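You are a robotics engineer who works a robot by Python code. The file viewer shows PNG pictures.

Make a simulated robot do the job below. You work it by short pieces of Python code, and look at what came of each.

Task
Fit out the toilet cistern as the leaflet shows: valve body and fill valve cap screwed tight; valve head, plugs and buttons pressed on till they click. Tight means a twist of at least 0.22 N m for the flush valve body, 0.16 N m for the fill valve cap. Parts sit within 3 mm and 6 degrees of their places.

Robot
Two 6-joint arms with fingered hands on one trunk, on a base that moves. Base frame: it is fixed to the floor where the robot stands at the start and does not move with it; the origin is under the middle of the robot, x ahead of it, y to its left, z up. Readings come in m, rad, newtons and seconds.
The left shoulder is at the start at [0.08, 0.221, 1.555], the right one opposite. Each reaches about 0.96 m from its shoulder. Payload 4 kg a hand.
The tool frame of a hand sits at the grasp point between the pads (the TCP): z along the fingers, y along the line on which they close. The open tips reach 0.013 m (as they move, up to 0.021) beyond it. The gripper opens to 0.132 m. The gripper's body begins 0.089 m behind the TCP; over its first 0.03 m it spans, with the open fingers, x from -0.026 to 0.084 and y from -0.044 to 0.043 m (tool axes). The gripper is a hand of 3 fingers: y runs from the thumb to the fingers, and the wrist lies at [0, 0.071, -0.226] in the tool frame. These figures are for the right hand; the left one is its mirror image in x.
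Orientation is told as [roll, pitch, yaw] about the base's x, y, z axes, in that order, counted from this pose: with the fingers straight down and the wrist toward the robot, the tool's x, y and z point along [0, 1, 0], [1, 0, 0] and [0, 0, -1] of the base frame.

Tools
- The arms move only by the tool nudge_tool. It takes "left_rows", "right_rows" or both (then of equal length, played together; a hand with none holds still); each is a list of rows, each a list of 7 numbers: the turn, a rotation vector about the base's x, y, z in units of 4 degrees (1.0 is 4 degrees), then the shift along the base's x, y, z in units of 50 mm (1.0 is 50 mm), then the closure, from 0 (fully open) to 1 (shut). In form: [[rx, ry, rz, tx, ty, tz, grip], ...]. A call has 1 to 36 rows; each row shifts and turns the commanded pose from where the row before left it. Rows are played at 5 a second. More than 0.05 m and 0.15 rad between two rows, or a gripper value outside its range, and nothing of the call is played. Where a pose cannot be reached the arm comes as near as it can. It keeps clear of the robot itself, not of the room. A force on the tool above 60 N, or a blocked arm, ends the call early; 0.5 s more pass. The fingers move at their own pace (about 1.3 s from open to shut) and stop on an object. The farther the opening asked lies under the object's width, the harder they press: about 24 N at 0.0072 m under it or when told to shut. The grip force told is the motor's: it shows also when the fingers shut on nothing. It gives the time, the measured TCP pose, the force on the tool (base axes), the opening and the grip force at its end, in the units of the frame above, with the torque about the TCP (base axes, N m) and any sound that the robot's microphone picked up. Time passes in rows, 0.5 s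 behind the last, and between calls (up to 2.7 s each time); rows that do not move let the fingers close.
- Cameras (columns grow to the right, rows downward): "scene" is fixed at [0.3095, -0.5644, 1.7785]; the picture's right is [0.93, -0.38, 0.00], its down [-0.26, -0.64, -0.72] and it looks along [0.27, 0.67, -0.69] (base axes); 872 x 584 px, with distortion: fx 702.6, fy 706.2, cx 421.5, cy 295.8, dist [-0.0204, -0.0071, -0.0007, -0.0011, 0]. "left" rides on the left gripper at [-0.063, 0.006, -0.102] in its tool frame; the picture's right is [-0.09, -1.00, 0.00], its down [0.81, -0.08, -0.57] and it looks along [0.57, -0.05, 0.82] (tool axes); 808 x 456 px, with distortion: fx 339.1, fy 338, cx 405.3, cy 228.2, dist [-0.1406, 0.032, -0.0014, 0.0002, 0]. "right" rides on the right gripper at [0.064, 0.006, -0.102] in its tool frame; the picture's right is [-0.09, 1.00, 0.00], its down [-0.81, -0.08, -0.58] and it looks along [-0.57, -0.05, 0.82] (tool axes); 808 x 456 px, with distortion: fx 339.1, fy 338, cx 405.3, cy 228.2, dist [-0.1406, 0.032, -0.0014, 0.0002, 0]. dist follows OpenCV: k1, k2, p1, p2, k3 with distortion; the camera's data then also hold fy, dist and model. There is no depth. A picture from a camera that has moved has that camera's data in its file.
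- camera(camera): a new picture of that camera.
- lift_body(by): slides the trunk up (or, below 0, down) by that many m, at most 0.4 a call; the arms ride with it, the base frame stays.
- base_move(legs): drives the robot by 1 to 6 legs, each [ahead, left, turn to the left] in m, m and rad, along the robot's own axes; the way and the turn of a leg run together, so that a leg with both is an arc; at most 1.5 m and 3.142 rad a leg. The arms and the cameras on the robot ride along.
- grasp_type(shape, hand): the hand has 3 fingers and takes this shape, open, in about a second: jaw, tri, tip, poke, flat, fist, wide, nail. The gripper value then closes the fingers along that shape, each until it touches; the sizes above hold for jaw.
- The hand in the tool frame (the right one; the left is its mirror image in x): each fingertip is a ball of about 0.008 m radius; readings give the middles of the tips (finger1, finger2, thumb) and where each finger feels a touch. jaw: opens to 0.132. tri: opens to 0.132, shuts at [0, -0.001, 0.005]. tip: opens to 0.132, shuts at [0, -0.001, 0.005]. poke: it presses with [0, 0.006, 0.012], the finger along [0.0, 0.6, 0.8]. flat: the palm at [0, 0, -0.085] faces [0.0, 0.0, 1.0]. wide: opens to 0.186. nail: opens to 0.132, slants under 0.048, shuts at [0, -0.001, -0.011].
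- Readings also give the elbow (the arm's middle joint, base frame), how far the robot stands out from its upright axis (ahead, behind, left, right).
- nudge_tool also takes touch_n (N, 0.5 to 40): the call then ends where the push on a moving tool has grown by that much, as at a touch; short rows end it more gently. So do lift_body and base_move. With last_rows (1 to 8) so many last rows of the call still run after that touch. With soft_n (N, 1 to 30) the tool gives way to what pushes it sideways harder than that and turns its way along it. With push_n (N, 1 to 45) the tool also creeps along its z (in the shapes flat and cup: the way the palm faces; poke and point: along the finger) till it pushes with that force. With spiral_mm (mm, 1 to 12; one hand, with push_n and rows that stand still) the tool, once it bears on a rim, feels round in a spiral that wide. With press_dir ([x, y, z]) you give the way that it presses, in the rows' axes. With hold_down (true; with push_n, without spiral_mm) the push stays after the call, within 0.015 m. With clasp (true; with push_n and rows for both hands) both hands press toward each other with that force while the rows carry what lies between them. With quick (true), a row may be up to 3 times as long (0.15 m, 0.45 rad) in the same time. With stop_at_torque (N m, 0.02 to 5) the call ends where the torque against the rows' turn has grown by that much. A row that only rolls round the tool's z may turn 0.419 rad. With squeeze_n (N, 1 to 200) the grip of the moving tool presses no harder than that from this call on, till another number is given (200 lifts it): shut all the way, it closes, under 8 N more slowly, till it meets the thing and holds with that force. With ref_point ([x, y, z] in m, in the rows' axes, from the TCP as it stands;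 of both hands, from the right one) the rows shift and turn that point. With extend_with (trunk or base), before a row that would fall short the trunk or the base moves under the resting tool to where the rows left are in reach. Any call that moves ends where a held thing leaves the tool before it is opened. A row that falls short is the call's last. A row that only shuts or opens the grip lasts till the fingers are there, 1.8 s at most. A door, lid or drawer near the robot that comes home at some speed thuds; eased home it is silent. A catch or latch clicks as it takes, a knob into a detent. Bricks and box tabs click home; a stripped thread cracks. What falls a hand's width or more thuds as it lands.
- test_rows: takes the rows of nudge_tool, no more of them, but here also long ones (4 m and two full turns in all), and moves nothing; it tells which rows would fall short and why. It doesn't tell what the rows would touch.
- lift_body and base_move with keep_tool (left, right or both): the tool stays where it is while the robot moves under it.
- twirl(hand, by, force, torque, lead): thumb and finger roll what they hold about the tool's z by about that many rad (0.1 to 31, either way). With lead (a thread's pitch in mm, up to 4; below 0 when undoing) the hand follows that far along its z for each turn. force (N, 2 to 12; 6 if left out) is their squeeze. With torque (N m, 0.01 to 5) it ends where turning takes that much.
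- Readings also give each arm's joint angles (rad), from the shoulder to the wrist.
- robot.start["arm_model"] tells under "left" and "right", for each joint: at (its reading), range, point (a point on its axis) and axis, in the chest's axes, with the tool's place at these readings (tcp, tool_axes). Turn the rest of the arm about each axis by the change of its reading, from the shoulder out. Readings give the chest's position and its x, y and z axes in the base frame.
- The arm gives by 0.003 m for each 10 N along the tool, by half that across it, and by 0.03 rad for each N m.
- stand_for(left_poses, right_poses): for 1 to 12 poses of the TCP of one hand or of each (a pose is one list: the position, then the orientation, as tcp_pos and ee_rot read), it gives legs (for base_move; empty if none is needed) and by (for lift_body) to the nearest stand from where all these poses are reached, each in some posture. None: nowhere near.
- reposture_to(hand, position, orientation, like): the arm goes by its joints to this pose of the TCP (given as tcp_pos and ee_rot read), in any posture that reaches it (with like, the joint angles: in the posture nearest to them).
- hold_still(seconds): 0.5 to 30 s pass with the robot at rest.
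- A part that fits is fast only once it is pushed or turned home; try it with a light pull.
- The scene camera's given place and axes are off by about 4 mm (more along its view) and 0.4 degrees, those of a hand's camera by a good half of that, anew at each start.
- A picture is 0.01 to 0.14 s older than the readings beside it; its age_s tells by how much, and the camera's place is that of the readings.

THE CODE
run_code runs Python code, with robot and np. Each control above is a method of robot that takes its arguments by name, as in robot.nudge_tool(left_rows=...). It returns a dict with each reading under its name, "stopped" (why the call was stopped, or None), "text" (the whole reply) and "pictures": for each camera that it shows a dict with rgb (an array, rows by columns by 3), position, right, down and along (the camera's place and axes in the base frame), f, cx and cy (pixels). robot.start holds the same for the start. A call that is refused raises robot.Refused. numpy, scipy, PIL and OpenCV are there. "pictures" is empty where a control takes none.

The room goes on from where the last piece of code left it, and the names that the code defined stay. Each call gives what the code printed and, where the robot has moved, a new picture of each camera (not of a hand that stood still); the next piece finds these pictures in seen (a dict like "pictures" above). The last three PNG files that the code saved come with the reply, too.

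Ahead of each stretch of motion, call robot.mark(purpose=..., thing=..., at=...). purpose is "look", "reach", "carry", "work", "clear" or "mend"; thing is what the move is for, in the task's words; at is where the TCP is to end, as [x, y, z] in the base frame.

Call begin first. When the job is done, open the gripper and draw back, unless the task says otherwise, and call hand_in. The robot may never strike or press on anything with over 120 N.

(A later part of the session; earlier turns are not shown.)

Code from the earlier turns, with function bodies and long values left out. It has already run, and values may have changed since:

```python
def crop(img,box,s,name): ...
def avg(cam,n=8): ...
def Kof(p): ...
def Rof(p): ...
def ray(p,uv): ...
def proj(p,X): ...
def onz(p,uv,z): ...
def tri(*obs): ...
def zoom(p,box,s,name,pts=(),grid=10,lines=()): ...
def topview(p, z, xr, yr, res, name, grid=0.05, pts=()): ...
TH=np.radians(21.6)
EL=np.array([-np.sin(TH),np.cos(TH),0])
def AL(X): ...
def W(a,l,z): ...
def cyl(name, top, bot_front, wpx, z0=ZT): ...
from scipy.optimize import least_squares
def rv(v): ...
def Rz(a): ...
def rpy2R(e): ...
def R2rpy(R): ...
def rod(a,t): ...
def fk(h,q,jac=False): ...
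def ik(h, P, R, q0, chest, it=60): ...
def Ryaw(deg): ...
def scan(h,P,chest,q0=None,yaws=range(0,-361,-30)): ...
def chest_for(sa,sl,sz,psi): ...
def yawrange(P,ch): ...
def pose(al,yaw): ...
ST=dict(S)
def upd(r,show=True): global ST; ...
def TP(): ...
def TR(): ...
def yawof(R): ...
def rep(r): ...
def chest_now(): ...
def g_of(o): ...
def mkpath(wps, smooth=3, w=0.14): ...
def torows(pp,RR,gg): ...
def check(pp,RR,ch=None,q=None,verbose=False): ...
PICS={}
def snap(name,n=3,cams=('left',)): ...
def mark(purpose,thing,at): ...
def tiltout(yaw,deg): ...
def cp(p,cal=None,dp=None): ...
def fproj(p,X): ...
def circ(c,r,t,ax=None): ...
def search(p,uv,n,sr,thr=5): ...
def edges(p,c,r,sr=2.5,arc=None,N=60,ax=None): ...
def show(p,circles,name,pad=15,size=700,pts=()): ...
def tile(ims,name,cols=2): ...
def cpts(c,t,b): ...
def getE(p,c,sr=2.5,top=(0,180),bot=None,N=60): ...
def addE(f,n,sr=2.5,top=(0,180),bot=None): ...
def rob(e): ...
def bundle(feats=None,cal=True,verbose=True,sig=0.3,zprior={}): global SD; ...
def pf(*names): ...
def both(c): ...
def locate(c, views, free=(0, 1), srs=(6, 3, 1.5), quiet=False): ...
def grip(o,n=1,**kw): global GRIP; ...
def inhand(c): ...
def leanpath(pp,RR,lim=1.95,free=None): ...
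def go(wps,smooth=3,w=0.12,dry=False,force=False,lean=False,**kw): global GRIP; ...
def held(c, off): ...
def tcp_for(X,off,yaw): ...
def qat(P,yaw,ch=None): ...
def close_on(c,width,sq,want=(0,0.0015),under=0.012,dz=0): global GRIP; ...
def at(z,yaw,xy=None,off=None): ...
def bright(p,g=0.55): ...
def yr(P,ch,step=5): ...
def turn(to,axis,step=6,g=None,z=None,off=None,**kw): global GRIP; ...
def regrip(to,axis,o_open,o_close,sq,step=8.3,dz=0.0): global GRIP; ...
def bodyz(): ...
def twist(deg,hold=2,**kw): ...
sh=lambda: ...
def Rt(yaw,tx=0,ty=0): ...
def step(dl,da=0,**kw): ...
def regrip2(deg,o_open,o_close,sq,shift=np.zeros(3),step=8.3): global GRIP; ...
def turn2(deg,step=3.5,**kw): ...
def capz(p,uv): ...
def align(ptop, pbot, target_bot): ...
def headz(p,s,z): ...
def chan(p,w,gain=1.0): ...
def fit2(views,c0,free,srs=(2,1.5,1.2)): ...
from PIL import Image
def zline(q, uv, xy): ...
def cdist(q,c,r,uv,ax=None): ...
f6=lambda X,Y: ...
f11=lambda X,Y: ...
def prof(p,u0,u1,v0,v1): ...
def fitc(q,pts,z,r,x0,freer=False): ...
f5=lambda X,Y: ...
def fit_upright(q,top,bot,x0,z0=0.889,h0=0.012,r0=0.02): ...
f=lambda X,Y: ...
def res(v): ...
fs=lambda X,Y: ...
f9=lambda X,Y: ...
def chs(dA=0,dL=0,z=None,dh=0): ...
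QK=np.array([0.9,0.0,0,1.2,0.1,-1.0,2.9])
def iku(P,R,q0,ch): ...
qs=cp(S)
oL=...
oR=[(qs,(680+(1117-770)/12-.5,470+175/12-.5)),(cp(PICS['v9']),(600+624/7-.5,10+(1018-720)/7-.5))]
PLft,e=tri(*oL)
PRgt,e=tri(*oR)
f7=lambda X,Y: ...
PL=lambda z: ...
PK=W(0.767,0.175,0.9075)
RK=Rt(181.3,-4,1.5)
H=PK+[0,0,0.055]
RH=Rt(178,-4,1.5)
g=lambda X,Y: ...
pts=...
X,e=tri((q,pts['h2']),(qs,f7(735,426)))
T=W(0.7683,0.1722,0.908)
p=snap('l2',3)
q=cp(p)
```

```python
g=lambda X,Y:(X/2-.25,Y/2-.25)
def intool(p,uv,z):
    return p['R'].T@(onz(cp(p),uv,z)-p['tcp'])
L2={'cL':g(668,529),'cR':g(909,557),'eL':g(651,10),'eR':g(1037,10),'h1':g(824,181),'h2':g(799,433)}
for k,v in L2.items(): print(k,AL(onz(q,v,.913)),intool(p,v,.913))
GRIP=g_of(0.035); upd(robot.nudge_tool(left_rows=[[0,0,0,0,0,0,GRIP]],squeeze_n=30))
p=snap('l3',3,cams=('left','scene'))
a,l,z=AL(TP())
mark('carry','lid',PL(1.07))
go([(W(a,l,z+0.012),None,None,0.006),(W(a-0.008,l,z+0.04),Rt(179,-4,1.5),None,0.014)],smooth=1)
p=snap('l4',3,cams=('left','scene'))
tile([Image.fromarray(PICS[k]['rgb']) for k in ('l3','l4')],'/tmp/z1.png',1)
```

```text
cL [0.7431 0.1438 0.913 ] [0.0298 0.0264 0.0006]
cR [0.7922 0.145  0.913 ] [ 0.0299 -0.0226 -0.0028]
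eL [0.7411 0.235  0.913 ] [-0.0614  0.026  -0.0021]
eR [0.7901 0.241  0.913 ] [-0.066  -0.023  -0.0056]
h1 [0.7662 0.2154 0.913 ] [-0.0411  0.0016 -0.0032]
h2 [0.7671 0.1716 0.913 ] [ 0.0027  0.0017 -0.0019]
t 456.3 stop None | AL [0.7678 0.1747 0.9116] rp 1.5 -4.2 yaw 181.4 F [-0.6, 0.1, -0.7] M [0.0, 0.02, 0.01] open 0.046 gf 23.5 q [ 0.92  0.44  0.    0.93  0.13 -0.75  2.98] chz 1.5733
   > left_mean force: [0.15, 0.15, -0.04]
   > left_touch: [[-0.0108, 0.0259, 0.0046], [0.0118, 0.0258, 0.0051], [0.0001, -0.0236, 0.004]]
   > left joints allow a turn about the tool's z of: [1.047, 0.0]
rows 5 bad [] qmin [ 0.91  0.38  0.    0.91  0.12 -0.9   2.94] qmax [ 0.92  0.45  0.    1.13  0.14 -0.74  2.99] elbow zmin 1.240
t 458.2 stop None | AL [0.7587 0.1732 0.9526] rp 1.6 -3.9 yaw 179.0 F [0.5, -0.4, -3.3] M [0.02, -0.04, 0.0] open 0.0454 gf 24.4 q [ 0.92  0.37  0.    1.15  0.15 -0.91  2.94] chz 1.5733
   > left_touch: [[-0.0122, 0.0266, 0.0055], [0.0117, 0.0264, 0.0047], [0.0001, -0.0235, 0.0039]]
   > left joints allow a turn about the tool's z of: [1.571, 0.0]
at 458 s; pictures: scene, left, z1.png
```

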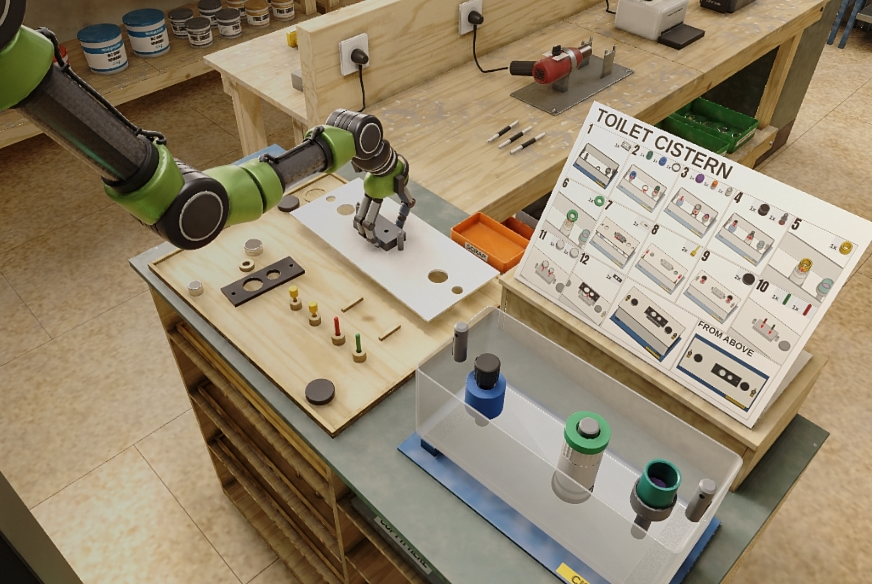

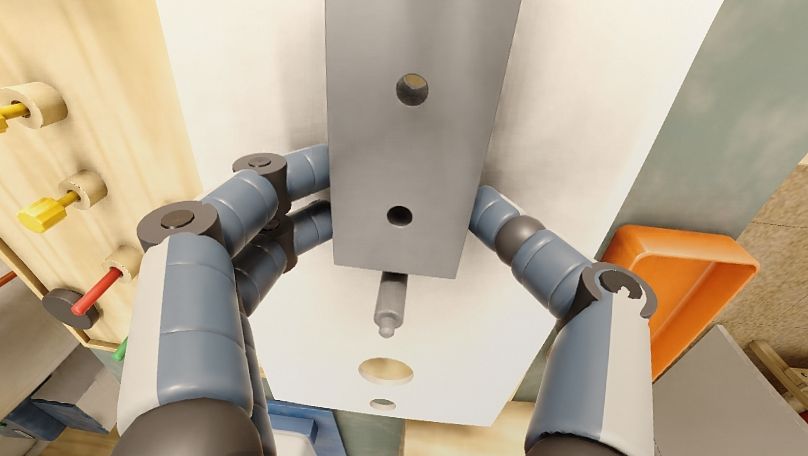

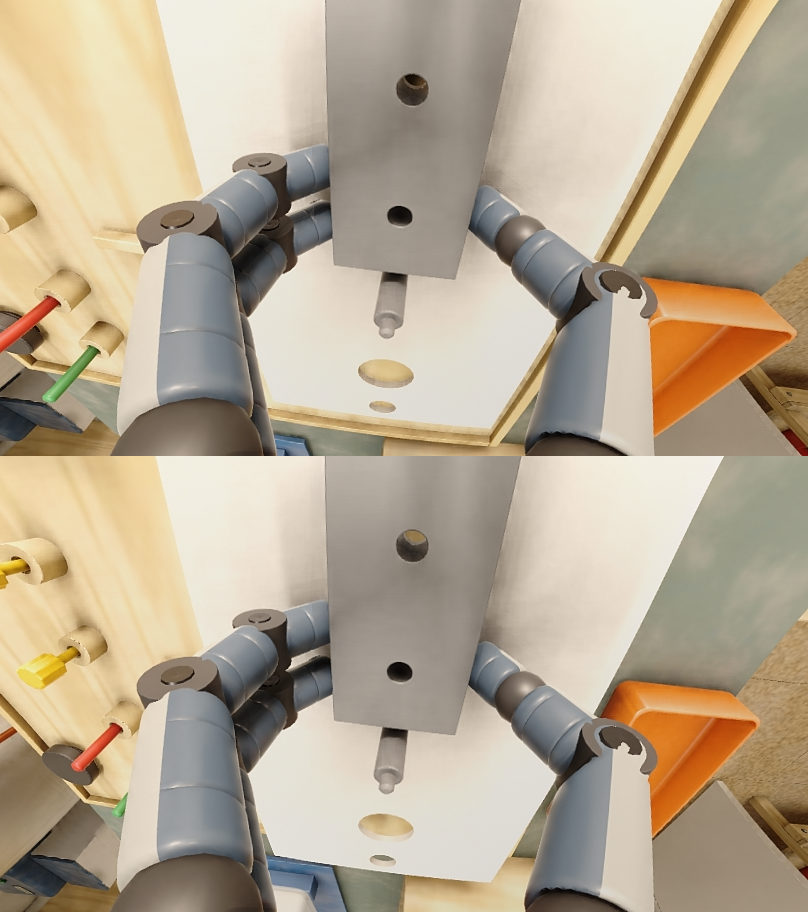

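```python
p3=PICS['l3']; R3,T3=p3['R'],p3['tcp']
def lidW(u,v,z):  # u along the lid from its centre toward s1, v across
    th=np.radians(1.35); return W(0.7675-u*np.sin(th)+v*np.cos(th),0.1637+u*np.cos(th)+v*np.sin(th),z)
tolid=lambda X:R3.T@(X-T3)
LP=np.array([tolid(lidW(u,v,0.889)) for u in np.linspace(-.205,.205,15) for v in np.linspace(-.091,.091,7)])
ch=chest_now()
for a_,l_ in ((0.62,0.15),(0.58,0.05),(0.57,-0.05),(0.57,-0.15),(0.57,-0.25),(0.585,-0.33)):
    o=[]
    for z in (1.05,1.13):
        q=np.array([0.5,0.1,0,1.6,0.5,-1.5,2.2]); m=None
        for y in range(150,-20,-3):
            q2,ok=iku(W(a_,l_,z),Rt(y,-4,1.5),q,ch)
            if not ok or abs(q2[5])>1.97: break
            q=q2; m=y
        o.append(m)
    print(a_,l_,'min yaw',o)
def lidcheck(pp,RR):
    q=np.array(ST['left_joint angles']); ch=chest_now(); 
    for i in range(len(pp)):
        q,ok=iku(pp[i],RR[i],q,ch); X=np.array([AL(x) for x in pp[i]+LP@RR[i].T])
        pts=[Rz(ch[1])@x+ch[0] for x in fk('left',q,True)[3]]; el=AL(pts[2]); wr=AL(pts[4])
        de=np.linalg.norm(X-el,axis=1).min(); df=min(np.linalg.norm(X-(el+(wr-el)*t),axis=1).min() for t in (.25,.5,.75))
        over=X[(X[:,1]<-0.13)&(X[:,0]>0.47)&(X[:,0]<0.73)]; right=X[X[:,1]<0.02]
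        print(i,AL(pp[i]),'yaw %.0f'%yawof(RR[i]),ok,'j6 %.2f j7 %.2f j4 %.2f'%(q[5],q[6],q[3]),'elbow %.2f fore %.2f'%(de,df),'zmin over cistern %.3f'%(over[:,2].min() if len(over) else 9),'Amax %.3f'%(right[:,0].max() if len(right) else 0),'Amin %.2f'%X[:,0].min())
```

```text
0.62 0.15 min yaw [90, 111]
0.58 0.05 min yaw [81, 99]
0.57 -0.05 min yaw [63, 84]
0.57 -0.15 min yaw [48, 66]
0.57 -0.25 min yaw [30, 48]
0.585 -0.33 min yaw [3, 33]
at 458 s; pictures: none, as the robot has not moved
```

```python
Ry=lambda y:Rt(y,-4,1.5)
WP=[(W(0.71,0.185,1.01),Ry(162),None,0.025),(W(0.63,0.14,1.08),Ry(125),None,0.03),(W(0.575,0.01,1.14),Ry(100),None,0.03),(W(0.57,-0.18,1.145),Ry(72),None,0.03),(W(0.585,-0.32,1.14),Ry(48),None,0.03),(W(0.606,-0.385,1.131),Ry(22),None,0.025),(W(0.604,-0.383,1.126),Ry(8),None,0.02),(PL(1.122),Ry(3.35),None,0.006)]
pp,RR,gg=go(WP,dry=True,w=0.10)
lidcheck(pp,RR)
```

```text
rows 36 bad [] qmin [-0.04  0.1   0.    0.58  0.14 -1.96  0.99] qmax [ 0.99  0.98  0.    2.06  0.66 -0.9   2.95] elbow zmin 1.204
max turn 0.100
0 [0.7587 0.1732 0.9526] yaw 179 True j6 -0.90 j7 2.95 j4 1.14 elbow 0.43 fore 0.27 zmin over cistern 9.000 Amax 0.846 Amin 0.66
1 [0.7534 0.1744 0.9589] yaw 177 True j6 -0.93 j7 2.90 j4 1.19 elbow 0.42 fore 0.27 zmin over cistern 9.000 Amax 0.836 Amin 0.65
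2 [0.7428 0.177  0.9714] yaw 173 True j6 -1.00 j7 2.82 j4 1.27 elbow 0.41 fore 0.26 zmin over cistern 9.000 Amax 0.815 Amin 0.63
3 [0.7268 0.1809 0.9902] yaw 168 True j6 -1.10 j7 2.70 j4 1.38 elbow 0.38 fore 0.26 zmin over cistern 9.000 Amax 0.782 Amin 0.59
4 [0.712  0.1814 1.0064] yaw 162 True j6 -1.19 j7 2.61 j4 1.47 elbow 0.35 fore 0.25 zmin over cistern 9.000 Amax 0.750 Amin 0.56
5 [0.6984 0.1782 1.0201] yaw 157 True j6 -1.27 j7 2.52 j4 1.55 elbow 0.33 fore 0.25 zmin over cistern 9.000 Amax 0.719 Amin 0.53
6 [0.686  0.1715 1.031 ] yaw 151 True j6 -1.35 j7 2.44 j4 1.61 elbow 0.30 fore 0.24 zmin over cistern 9.000 Amax 0.703 Amin 0.50
7 [0.6736 0.1645 1.0418] yaw 145 True j6 -1.42 j7 2.37 j4 1.67 elbow 0.28 fore 0.24 zmin over cistern 9.000 Amax 0.675 Amin 0.48
8 [0.6613 0.1576 1.0526] yaw 139 True j6 -1.50 j7 2.31 j4 1.73 elbow 0.25 fore 0.23 zmin over cistern 9.000 Amax 0.647 Amin 0.45
9 [0.6489 0.1506 1.0635] yaw 134 True j6 -1.58 j7 2.25 j4 1.78 elbow 0.23 fore 0.21 zmin over cistern 9.000 Amax 0.640 Amin 0.43
10 [0.6368 0.1408 1.0744] yaw 128 True j6 -1.65 j7 2.20 j4 1.83 elbow 0.21 fore 0.20 zmin over cistern 9.000 Amax 0.615 Amin 0.41
11 [0.6253 0.1248 1.0857] yaw 123 True j6 -1.71 j7 2.17 j4 1.88 elbow 0.19 fore 0.18 zmin over cistern 9.000 Amax 0.616 Amin 0.39
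12 [0.6142 0.1027 1.0972] yaw 118 True j6 -1.76 j7 2.16 j4 1.93 elbow 0.17 fore 0.17 zmin over cistern 9.000 Amax 0.647 Amin 0.38
13 [0.6035 0.0774 1.1089] yaw 113 True j6 -1.81 j7 2.17 j4 1.98 elbow 0.16 fore 0.16 zmin over cistern 9.000 Amax 0.683 Amin 0.37
14 [0.5928 0.052  1.1206] yaw 108 True j6 -1.85 j7 2.17 j4 2.02 elbow 0.14 fore 0.15 zmin over cistern 9.000 Amax 0.777 Amin 0.36
15 [0.5832 0.0261 1.1311] yaw 103 True j6 -1.89 j7 2.18 j4 2.05 elbow 0.13 fore 0.14 zmin over cistern 9.000 Amax 0.793 Amin 0.35
16 [ 0.5769 -0.0013  1.1379] yaw 98 True j6 -1.91 j7 2.18 j4 2.06 elbow 0.12 fore 0.13 zmin over cistern 9.000 Amax 0.782 Amin 0.35
17 [ 0.5739 -0.0302  1.1411] yaw 94 True j6 -1.92 j7 2.18 j4 2.05 elbow 0.12 fore 0.13 zmin over cistern 9.000 Amax 0.774 Amin 0.35
18 [ 0.5732 -0.0601  1.1418] yaw 90 True j6 -1.91 j7 2.18 j4 2.01 elbow 0.12 fore 0.13 zmin over cistern 1.120 Amax 0.768 Amin 0.36
19 [ 0.5724 -0.09    1.1426] yaw 85 True j6 -1.91 j7 2.16 j4 1.97 elbow 0.13 fore 0.14 zmin over cistern 1.120 Amax 0.773 Amin 0.35
20 [ 0.5716 -0.1199  1.1434] yaw 81 True j6 -1.91 j7 2.15 j4 1.92 elbow 0.13 fore 0.14 zmin over cistern 1.121 Amax 0.778 Amin 0.34
21 [ 0.5708 -0.1498  1.1442] yaw 76 True j6 -1.90 j7 2.13 j4 1.87 elbow 0.13 fore 0.14 zmin over cistern 1.122 Amax 0.781 Amin 0.34
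22 [ 0.5713 -0.1796  1.1444] yaw 72 True j6 -1.90 j7 2.10 j4 1.80 elbow 0.14 fore 0.15 zmin over cistern 1.122 Amax 0.784 Amin 0.34
23 [ 0.5732 -0.2094  1.1439] yaw 67 True j6 -1.90 j7 2.05 j4 1.72 elbow 0.15 fore 0.15 zmin over cistern 1.121 Amax 0.788 Amin 0.34
24 [ 0.5763 -0.2392  1.1429] yaw 62 True j6 -1.89 j7 1.99 j4 1.62 elbow 0.16 fore 0.16 zmin over cistern 1.120 Amax 0.791 Amin 0.34
25 [ 0.5795 -0.2689  1.1418] yaw 57 True j6 -1.88 j7 1.93 j4 1.51 elbow 0.18 fore 0.17 zmin over cistern 1.119 Amax 0.792 Amin 0.35
26 [ 0.5828 -0.2972  1.1407] yaw 52 True j6 -1.87 j7 1.86 j4 1.39 elbow 0.19 fore 0.18 zmin over cistern 1.118 Amax 0.792 Amin 0.36
27 [ 0.5866 -0.3203  1.1392] yaw 46 True j6 -1.87 j7 1.78 j4 1.28 elbow 0.21 fore 0.20 zmin over cistern 1.116 Amax 0.790 Amin 0.37
28 [ 0.5909 -0.3383  1.1375] yaw 41 True j6 -1.88 j7 1.68 j4 1.16 elbow 0.23 fore 0.21 zmin over cistern 1.114 Amax 0.787 Amin 0.38
29 [ 0.5955 -0.3526  1.1355] yaw 35 True j6 -1.88 j7 1.57 j4 1.04 elbow 0.24 fore 0.23 zmin over cistern 1.112 Amax 0.782 Amin 0.40
30 [ 0.6001 -0.3669  1.1335] yaw 29 True j6 -1.88 j7 1.46 j4 0.91 elbow 0.26 fore 0.24 zmin over cistern 1.110 Amax 0.775 Amin 0.42
31 [ 0.6034 -0.3775  1.1315] yaw 24 True j6 -1.88 j7 1.34 j4 0.78 elbow 0.28 fore 0.25 zmin over cistern 1.108 Amax 0.765 Amin 0.43
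32 [ 0.6049 -0.3831  1.1295] yaw 18 True j6 -1.88 j7 1.23 j4 0.67 elbow 0.29 fore 0.26 zmin over cistern 1.106 Amax 0.751 Amin 0.45
33 [ 0.6043 -0.3834  1.1274] yaw 12 True j6 -1.90 j7 1.13 j4 0.60 elbow 0.30 fore 0.26 zmin over cistern 1.104 Amax 0.734 Amin 0.47
34 [ 0.6019 -0.3818  1.1249] yaw 7 True j6 -1.93 j7 1.04 j4 0.58 elbow 0.30 fore 0.26 zmin over cistern 1.102 Amax 0.716 Amin 0.49
35 [ 0.5999 -0.3805  1.123 ] yaw 5 True j6 -1.95 j7 1.01 j4 0.58 elbow 0.31 fore 0.26 zmin over cistern 1.100 Amax 0.706 Amin 0.49
36 [ 0.5984 -0.3796  1.122 ] yaw 3 True j6 -1.96 j7 0.99 j4 0.58 elbow 0.31 fore 0.26 zmin over cistern 1.099 Amax 0.701 Amin 0.50
at 458 s; pictures: none, as the robot has not moved
```

```python
WP=[(W(0.71,0.185,1.01),Ry(162),None,0.025),(W(0.63,0.14,1.075),Ry(125),None,0.03),(W(0.58,0.01,1.128),Ry(100),None,0.03),(W(0.573,-0.18,1.135),Ry(72),None,0.03),(W(0.585,-0.32,1.135),Ry(48),None,0.03),(W(0.604,-0.383,1.130),Ry(22),None,0.025),(W(0.602,-0.382,1.125),Ry(8),None,0.02),(PL(1.119),Ry(3.35),None,0.006)]
mark('carry','lid',PL(1.076))
r=go(WP,w=0.10)
p=snap('l5',4,cams=('left','scene'))
S5=PICS['l5_scene']
tile([zoom(S5,(435,295,495,355),12,None),zoom(S5,(675,455,735,515),12,None),zoom(p,(340,345,430,425),8,None)],'/tmp/z1.png',2)
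```

```text
rows 36 bad [] qmin [-0.04  0.09  0.    0.57  0.14 -1.95  0.98] qmax [ 0.99  0.97  0.    2.03  0.66 -0.9   2.95] elbow zmin 1.204
t 466.8 stop None | AL [ 0.5991 -0.3783  1.1171] rp 1.7 -3.7 yaw 3.5 F [0.1, -0.3, -4.0] M [-0.01, -0.03, 0.02] open 0.0452 gf 23.8 q [-0.04  0.95  0.    0.63  0.5  -1.98  1.  ] chz 1.5726
   > left_touch: [[-0.012, 0.0261, 0.0043], [0.0121, 0.0256, 0.005], [0.0006, -0.0241, 0.0046]]
   > left joints allow a turn about the tool's z of: [0.175, -2.094]
at 467 s; pictures: scene, left, z1.png
```

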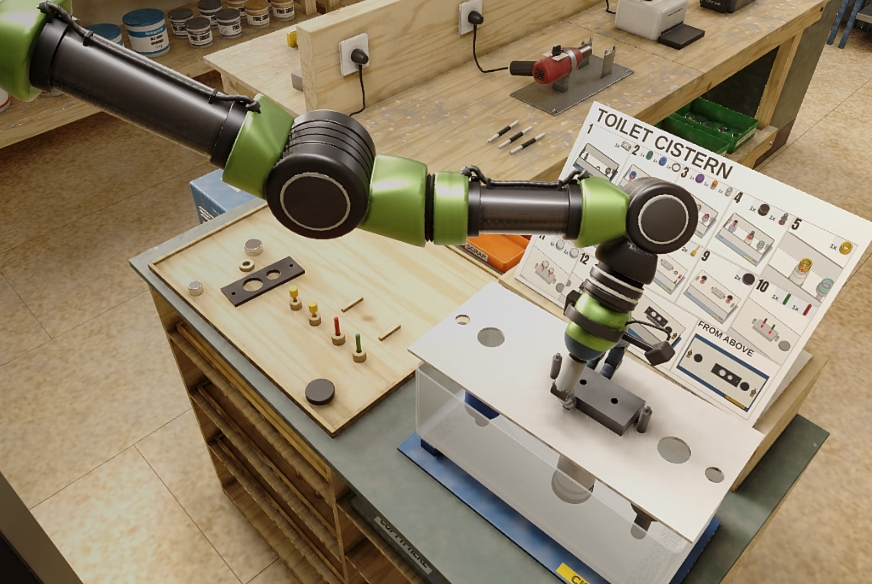

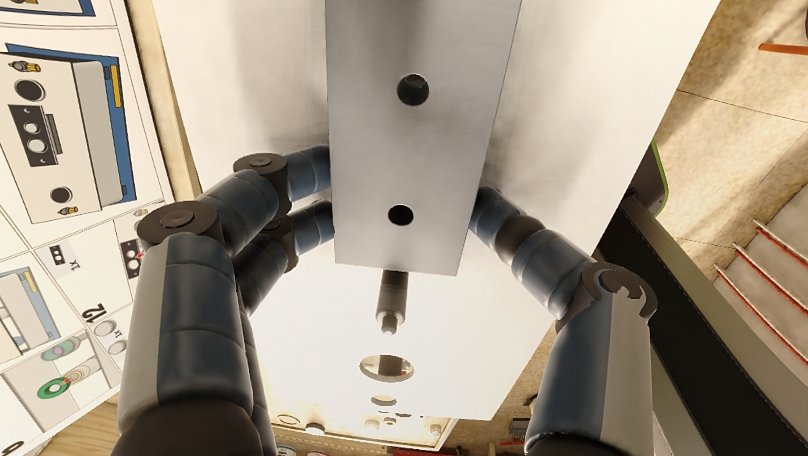

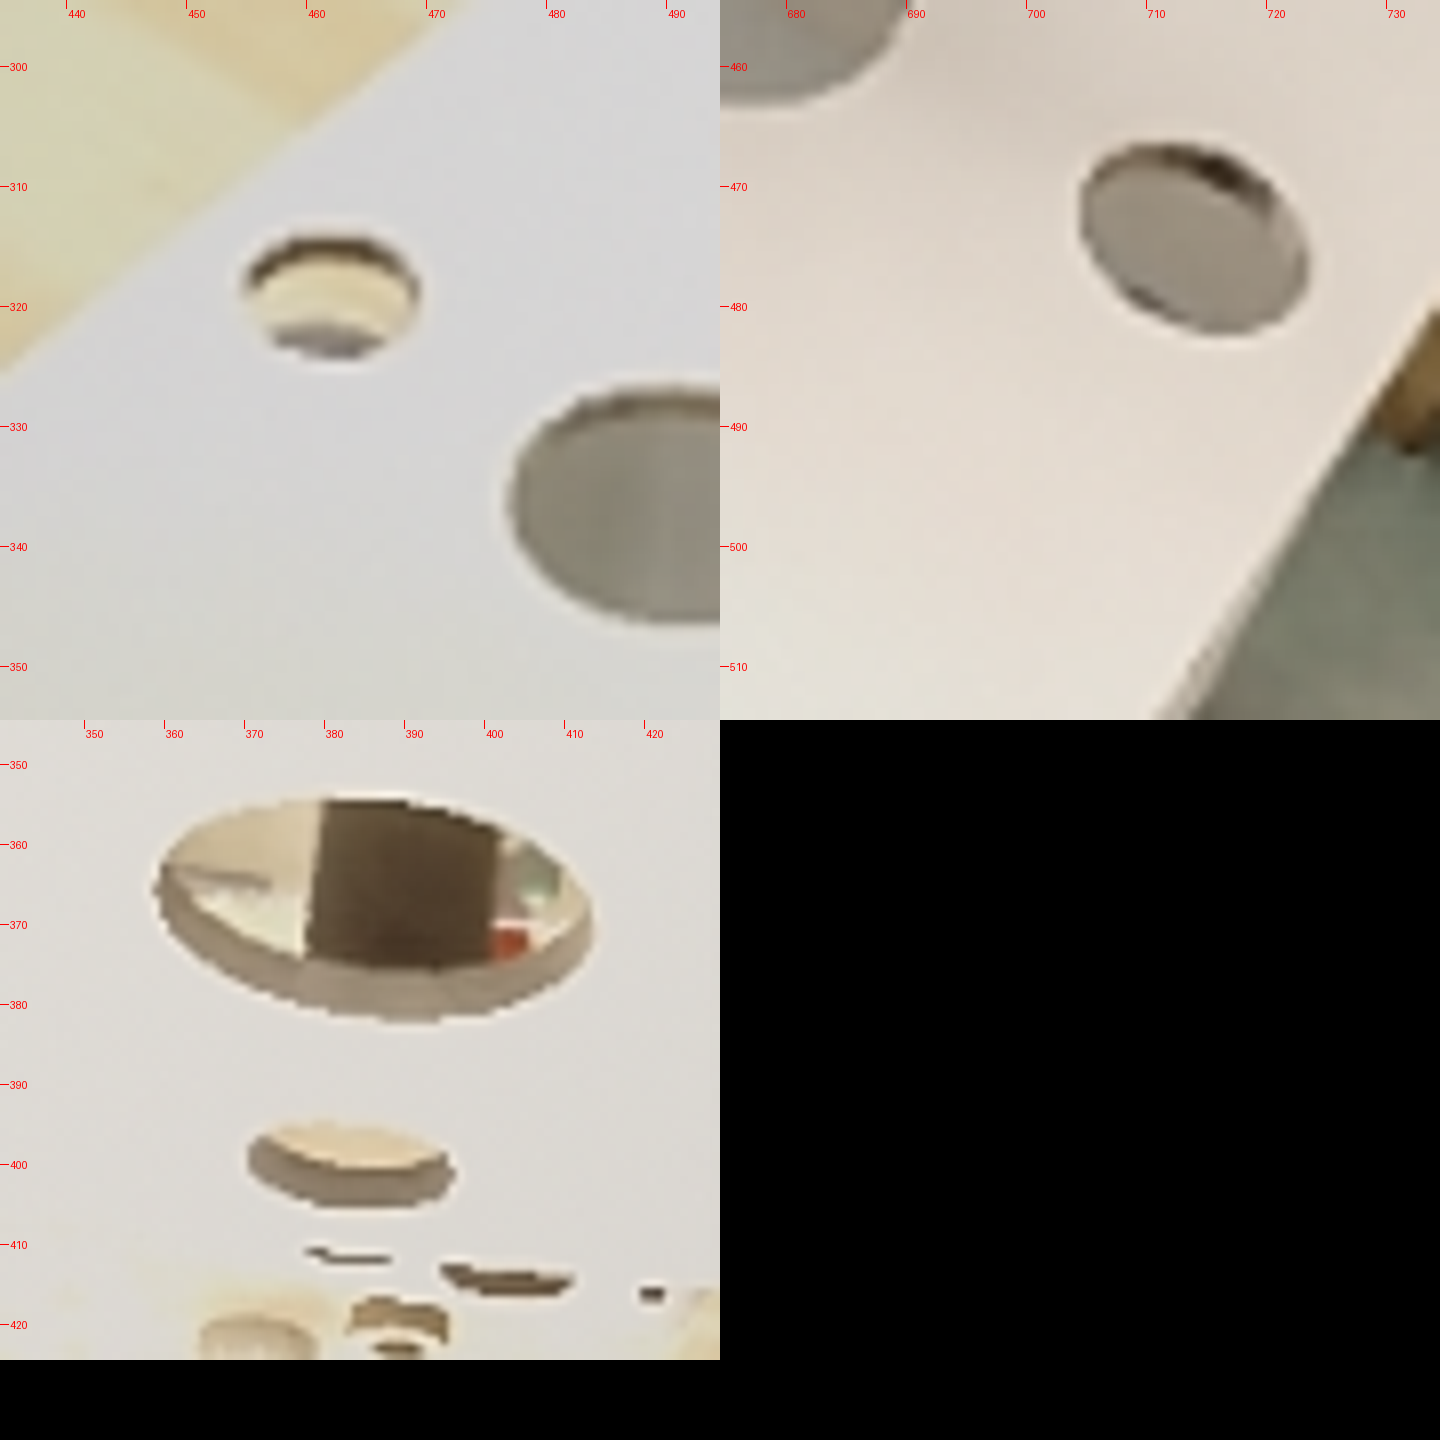

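```python
def pose_fit(q,Xs,uvs,R0,t0,prior=None):
    Xs=np.array(Xs);uvs=np.array(uvs)
    def res(v):
        r=(fproj(q,Xs@(rv(v[:3])@R0).T+t0+v[3:])-uvs).ravel()
        return r if prior is None else np.r_[r,prior(v)]
    s=least_squares(res,np.zeros(6),x_scale=[.01]*3+[1e-3]*3); return rv(s.x[:3])@R0,t0+s.x[3:],s.fun
tile([zoom(PICS['l3'],(320,60,470,420),3.5,None),zoom(p,(320,60,470,420),3.5,None)],'/tmp/z1.png')
zoom(S5,(395,265,780,560),4,'/tmp/z2.png',grid=20)
```

```text
at 467 s; pictures: z1.png, z2.png
```

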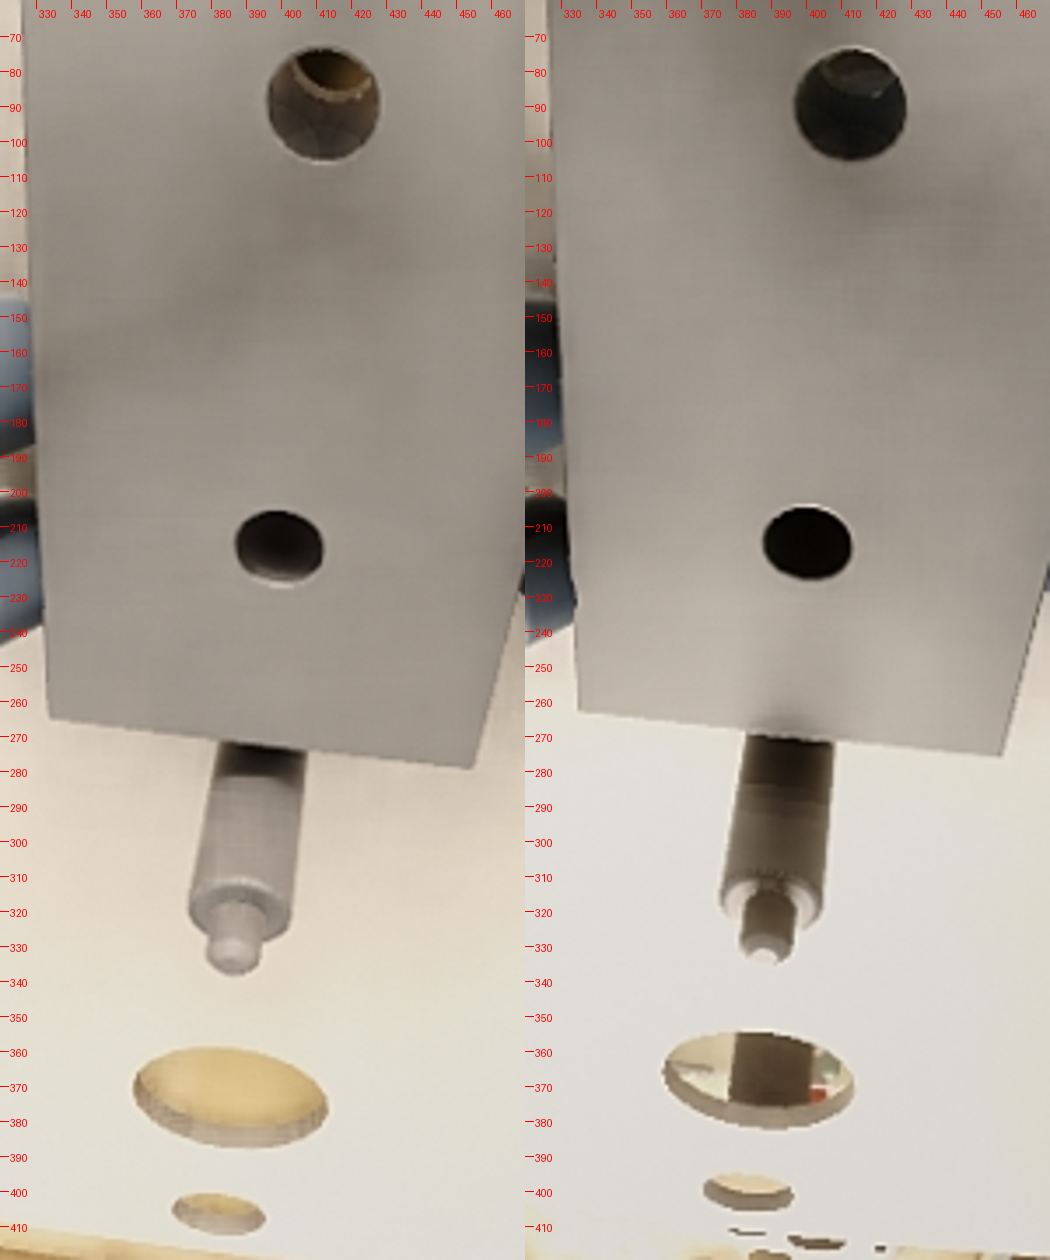

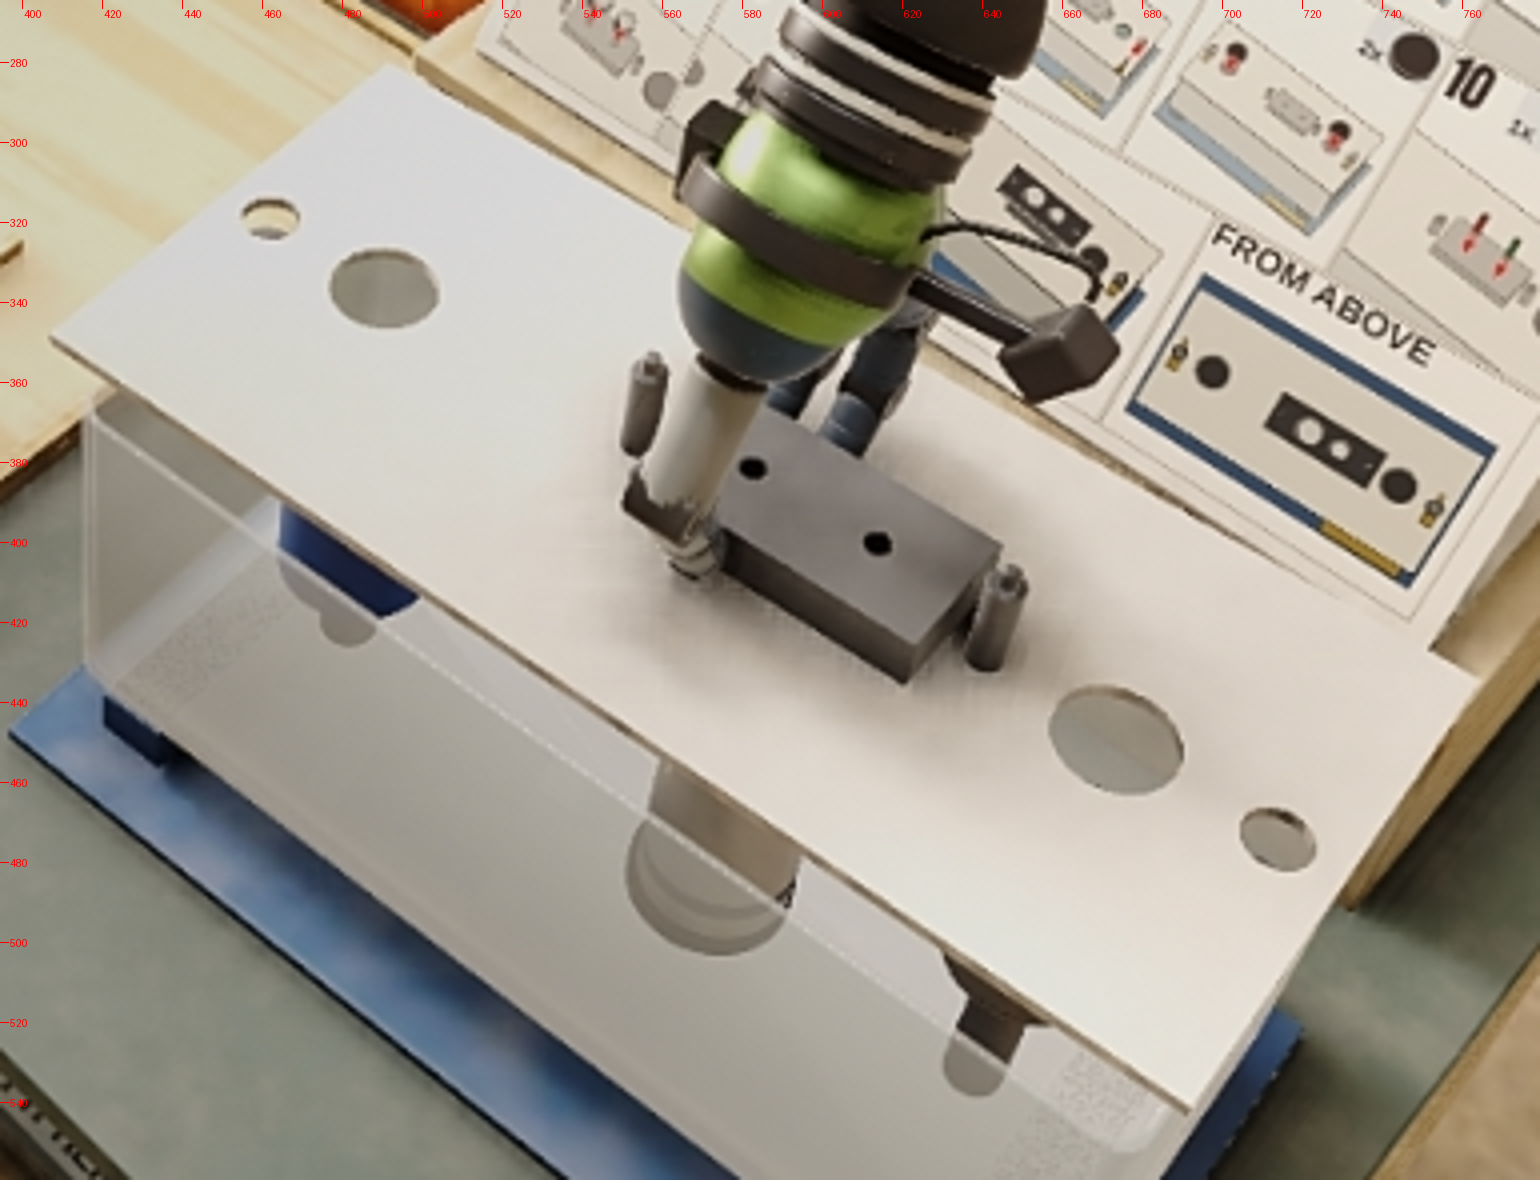

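```python
LM={'s1':(0.1845,0,0),'s2':(-0.1845,0,0),'b1':(0.1347,0,0),'b2':(-0.1347,0,0),'h1':(0.0523,0,0.020),'h2':(0.0083,0,0.020),'kA':(-0.0195,0.0245,0.02),'kB':(-0.0195,-0.0245,0.02),
 'c++':(0.2025,0.0895,0),'c+-':(0.2025,-0.0895,0),'c-+':(-0.2025,0.0895,0),'c--':(-0.2025,-0.0895,0),'kC':(0.0797,0.0245,0.02),'kD':(0.0797,-0.0245,0.02)}
# lid frame: x toward s1, z up
def lidR(azi): return Rz(TH+np.radians(azi))
f3=lambda X,Y:(320+X/3.5-.5,60+Y/3.5-.5)
O3={'h1':f3(323.5,104.5),'h2':f3(279.5,549),'kA':f3(49,717),'kB':f3(473,769),'b2':f3(231,1097),'s2':f3(219,1214)}
O5={'h1':f3(850.5-525,104),'h2':f3(807.5-525,542),'kA':f3(579-525,709),'kB':f3(1001-525,757),'b2':(385.9,368.2),'s2':(383.2,400.2)}
Ra,ta,e=pose_fit(cp(PICS['l3']),[LM[k] for k in O3],list(O3.values()),lidR(91.35),W(0.767,0.164,0.893)); print('l3',AL(ta),'n',np.degrees(AL(Ra[:,2])[:2]),np.std(e))
Rb,tb_,e=pose_fit(cp(p),[LM[k] for k in O5],list(O5.values()),lidR(-86.6),W(0.598,-0.369,1.098)); print('l5',AL(tb_),'n',np.degrees(AL(Rb[:,2])[:2]),np.std(e))
# correct for the fit's own bias, as seen on the level lid
Bias=Ra.T@lidR(np.degrees(np.arctan2(Ra[1,0],Ra[0,0])-TH)); Rb2=Rb@Bias; piv=np.array(LM['h2']); tb2=tb_+Rb@piv-Rb2@piv
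print('corr',AL(tb2),'n',np.degrees(AL(Rb2[:,2])[:2]),'azi',np.degrees(np.arctan2(Rb2[1,0],Rb2[0,0])-TH))
for k in ('s1','s2'): print('hand',k,AL(tb2+Rb2@LM[k]))
f4=lambda X,Y:(395+X/4-.5,265+Y/4-.5)
OS={'s2':(435+332/12-.5,295+296/12-.5),'s1':(675+(1195-720)/12-.5,455+239/12-.5),'b2':f4(384.5,288),'b1':f4(1116.5,740),'h2':f4(752.5,468),'h1':f4(877.5,544),'c--':f4(50,337),'c-+':f4(390,64),'c+-':f4(1189,1106),'c++':f4(1483,680),'kD':f4(912,643),'kC':f4(1002,544)}
Rs_,ts_,e=pose_fit(qs,[LM[k] for k in OS],list(OS.values()),lidR(-86.6),W(0.598,-0.369,1.098)); print('scene',AL(ts_),'n',np.degrees(AL(Rs_[:,2])[:2]),np.std(e),e.round(1))
for k,P_ in (('s1',PRgt),('s2',PLft)):
    zt=(tb2+Rb2@LM[k])[2]
    print(k,'scene fit',AL(ts_+Rs_@LM[k]),'on hand z',AL(onz(qs,OS[k],zt)),'post',AL(P_),'post by scene',AL(onz(qs,(oR if k=='s1' else oL)[0][1],1.0848)))
```

```text
l3 [0.7685 0.1621 0.8923] n [-0.0693  0.0075] 0.3952486962513289
l5 [ 0.6006 -0.3677  1.0964] n [-0.0688  1.0563] 0.4132955708264496
corr [ 0.6006 -0.3677  1.0964] n [-0.1383  1.0613] azi -86.6230345363959
hand s1 [ 0.6114 -0.5519  1.0998]
hand s2 [ 0.5897 -0.1836  1.093 ]
scene [ 0.5957 -0.3708  1.1032] n [-0.3988  1.7328] 0.4404743788485406 [-0.5 -0.   0.6  0.2 -0.6  0.   0.2  0.1 -0.  -0.   0.2 -0.  -0.2 -0.2  0.6  0.4 -1.1 -0.1 -0.5 -0.6  0.8  0.4  0.4 -0. ]
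s1 scene fit [ 0.6058 -0.5549  1.1088] on hand z [ 0.6126 -0.5532  1.0998] post [ 0.6088 -0.5538  1.0851] post by scene [ 0.6084 -0.5532  1.0848]
s2 scene fit [ 0.5857 -0.1866  1.0975] on hand z [ 0.5895 -0.1841  1.093 ] post [ 0.5866 -0.1851  1.0841] post by scene [ 0.5861 -0.1853  1.0848]
at 467 s; pictures: none, as the robot has not moved
```

```python
q=cp(p)
f8=lambda X,Y:(340+X/8-.5,345+(Y-720)/8-.5)
for e1,e2 in ((f8(320,830),f8(500,850)),(f8(308,940),f8(494,950))):
    d=ray(q,e1)+ray(q,e2); d/=np.linalg.norm(d); o=np.array(q['position']); t=(-0.1845-AL(o)[1])/(d@EL); X=o+t*d
    print(AL(X),'dia',np.arccos(ray(q,e1)@ray(q,e2))*t*1e3)
print(AL(onz(q,O5['s2'],1.094)))
```

```text
[ 0.5874 -0.1845  1.0565] dia 19.346390565755588
[ 0.5871 -0.1845  1.069 ] dia 19.282664911818745
[ 0.5897 -0.1853  1.094 ]
at 467 s; pictures: none, as the robot has not moved
```

```python
a,l,z=AL(TP()); a-=0.0026; l-=0.0006
r=go([(W(a,l,z-0.002),None,None,0.002),(W(a,l,1.097),None,None,0.003)],smooth=1,touch_n=3)
p=snap('l6',3,cams=('left','scene')); S6=PICS['l6_scene']
tile([zoom(S6,(435,300,495,360),12,None),zoom(S6,(675,460,735,520),12,None),zoom(p,(340,345,430,425),8,None)],'/tmp/z1.png',3)
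```

```text
rows 8 bad [] qmin [-0.04  0.95  0.    0.5   0.49 -1.97  0.95] qmax [-0.04  0.98  0.    0.6   0.5  -1.9   0.99] elbow zmin 1.388
t 468.9 stop None | AL [ 0.598  -0.3794  1.0989] rp 1.7 -3.8 yaw 3.4 F [0.6, 0.3, -3.8] M [0.04, 0.01, 0.0] open 0.0452 gf 24.3 q [-0.04  0.96  0.    0.55  0.49 -1.92  0.96] chz 1.5726
   > left_touch: [[-0.0125, 0.0262, 0.0054], [0.0111, 0.0258, 0.0046], [-0.0003, -0.0233, 0.0045]]
   > left joints allow a turn about the tool's z of: [0.175, -2.094]
at 469 s; pictures: scene, left
```

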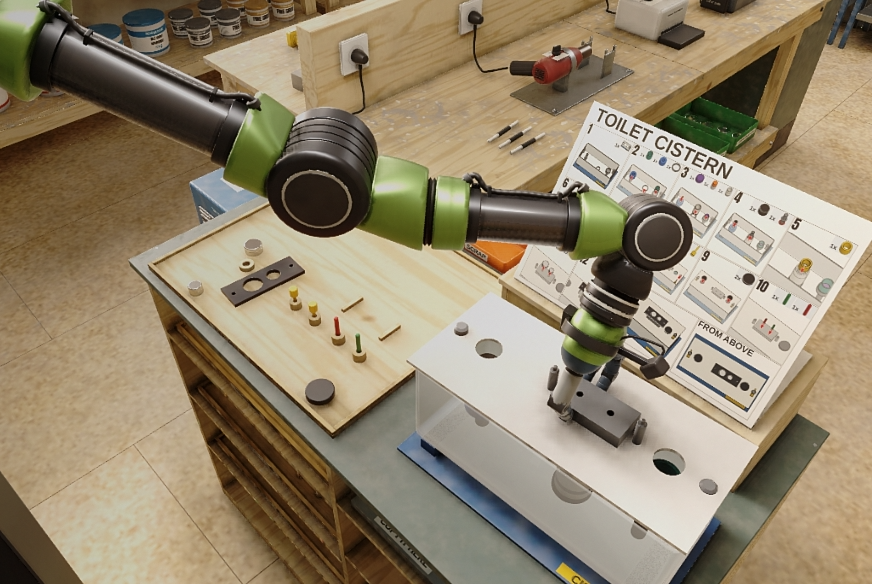

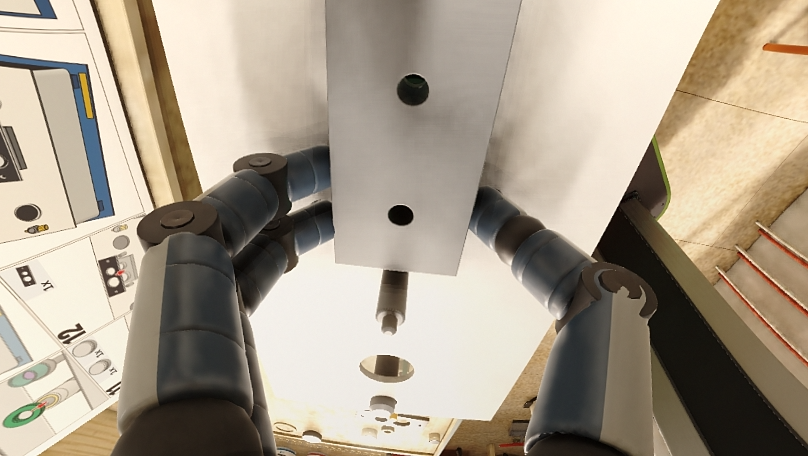

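```python
r=upd(robot.lift_body(by=-0.032,touch_n=7))
p=snap('l7',3,cams=('left','scene')); S7=PICS['l7_scene']
tile([zoom(S7,(435,310,495,370),12,None),zoom(S7,(675,470,735,530),12,None),zoom(p,(340,345,430,435),8,None)],'/tmp/z1.png',3)
im=Image.fromarray(PICS['l5']['rgb'][0:456,0:200]).rotate(-90,expand=True).resize((456*4,800),Image.BICUBIC); im.save('/tmp/z2.png')
```

```text
t 470.9 stop the force on the tool changed by as much as was asked; the commanded pose is now the measured one | AL [ 0.5967 -0.3793  1.0816] rp 1.7 -3.7 yaw 3.4 F [-0.3, 1.5, -2.9] M [0.01, 0.07, -0.07] open 0.0452 gf 24.0 q [-0.04  0.96  0.    0.55  0.49 -1.92  0.96] chz 1.5568
   > left_touch: [[-0.012, 0.0255, 0.005], [0.0122, 0.0263, 0.0052], [0.0001, -0.0256, 0.0043]]
   > stopped: the force on the tool changed by as much as was asked; the commanded pose is now the measured one
at 471 s; pictures: scene, right, left, z2.png
```

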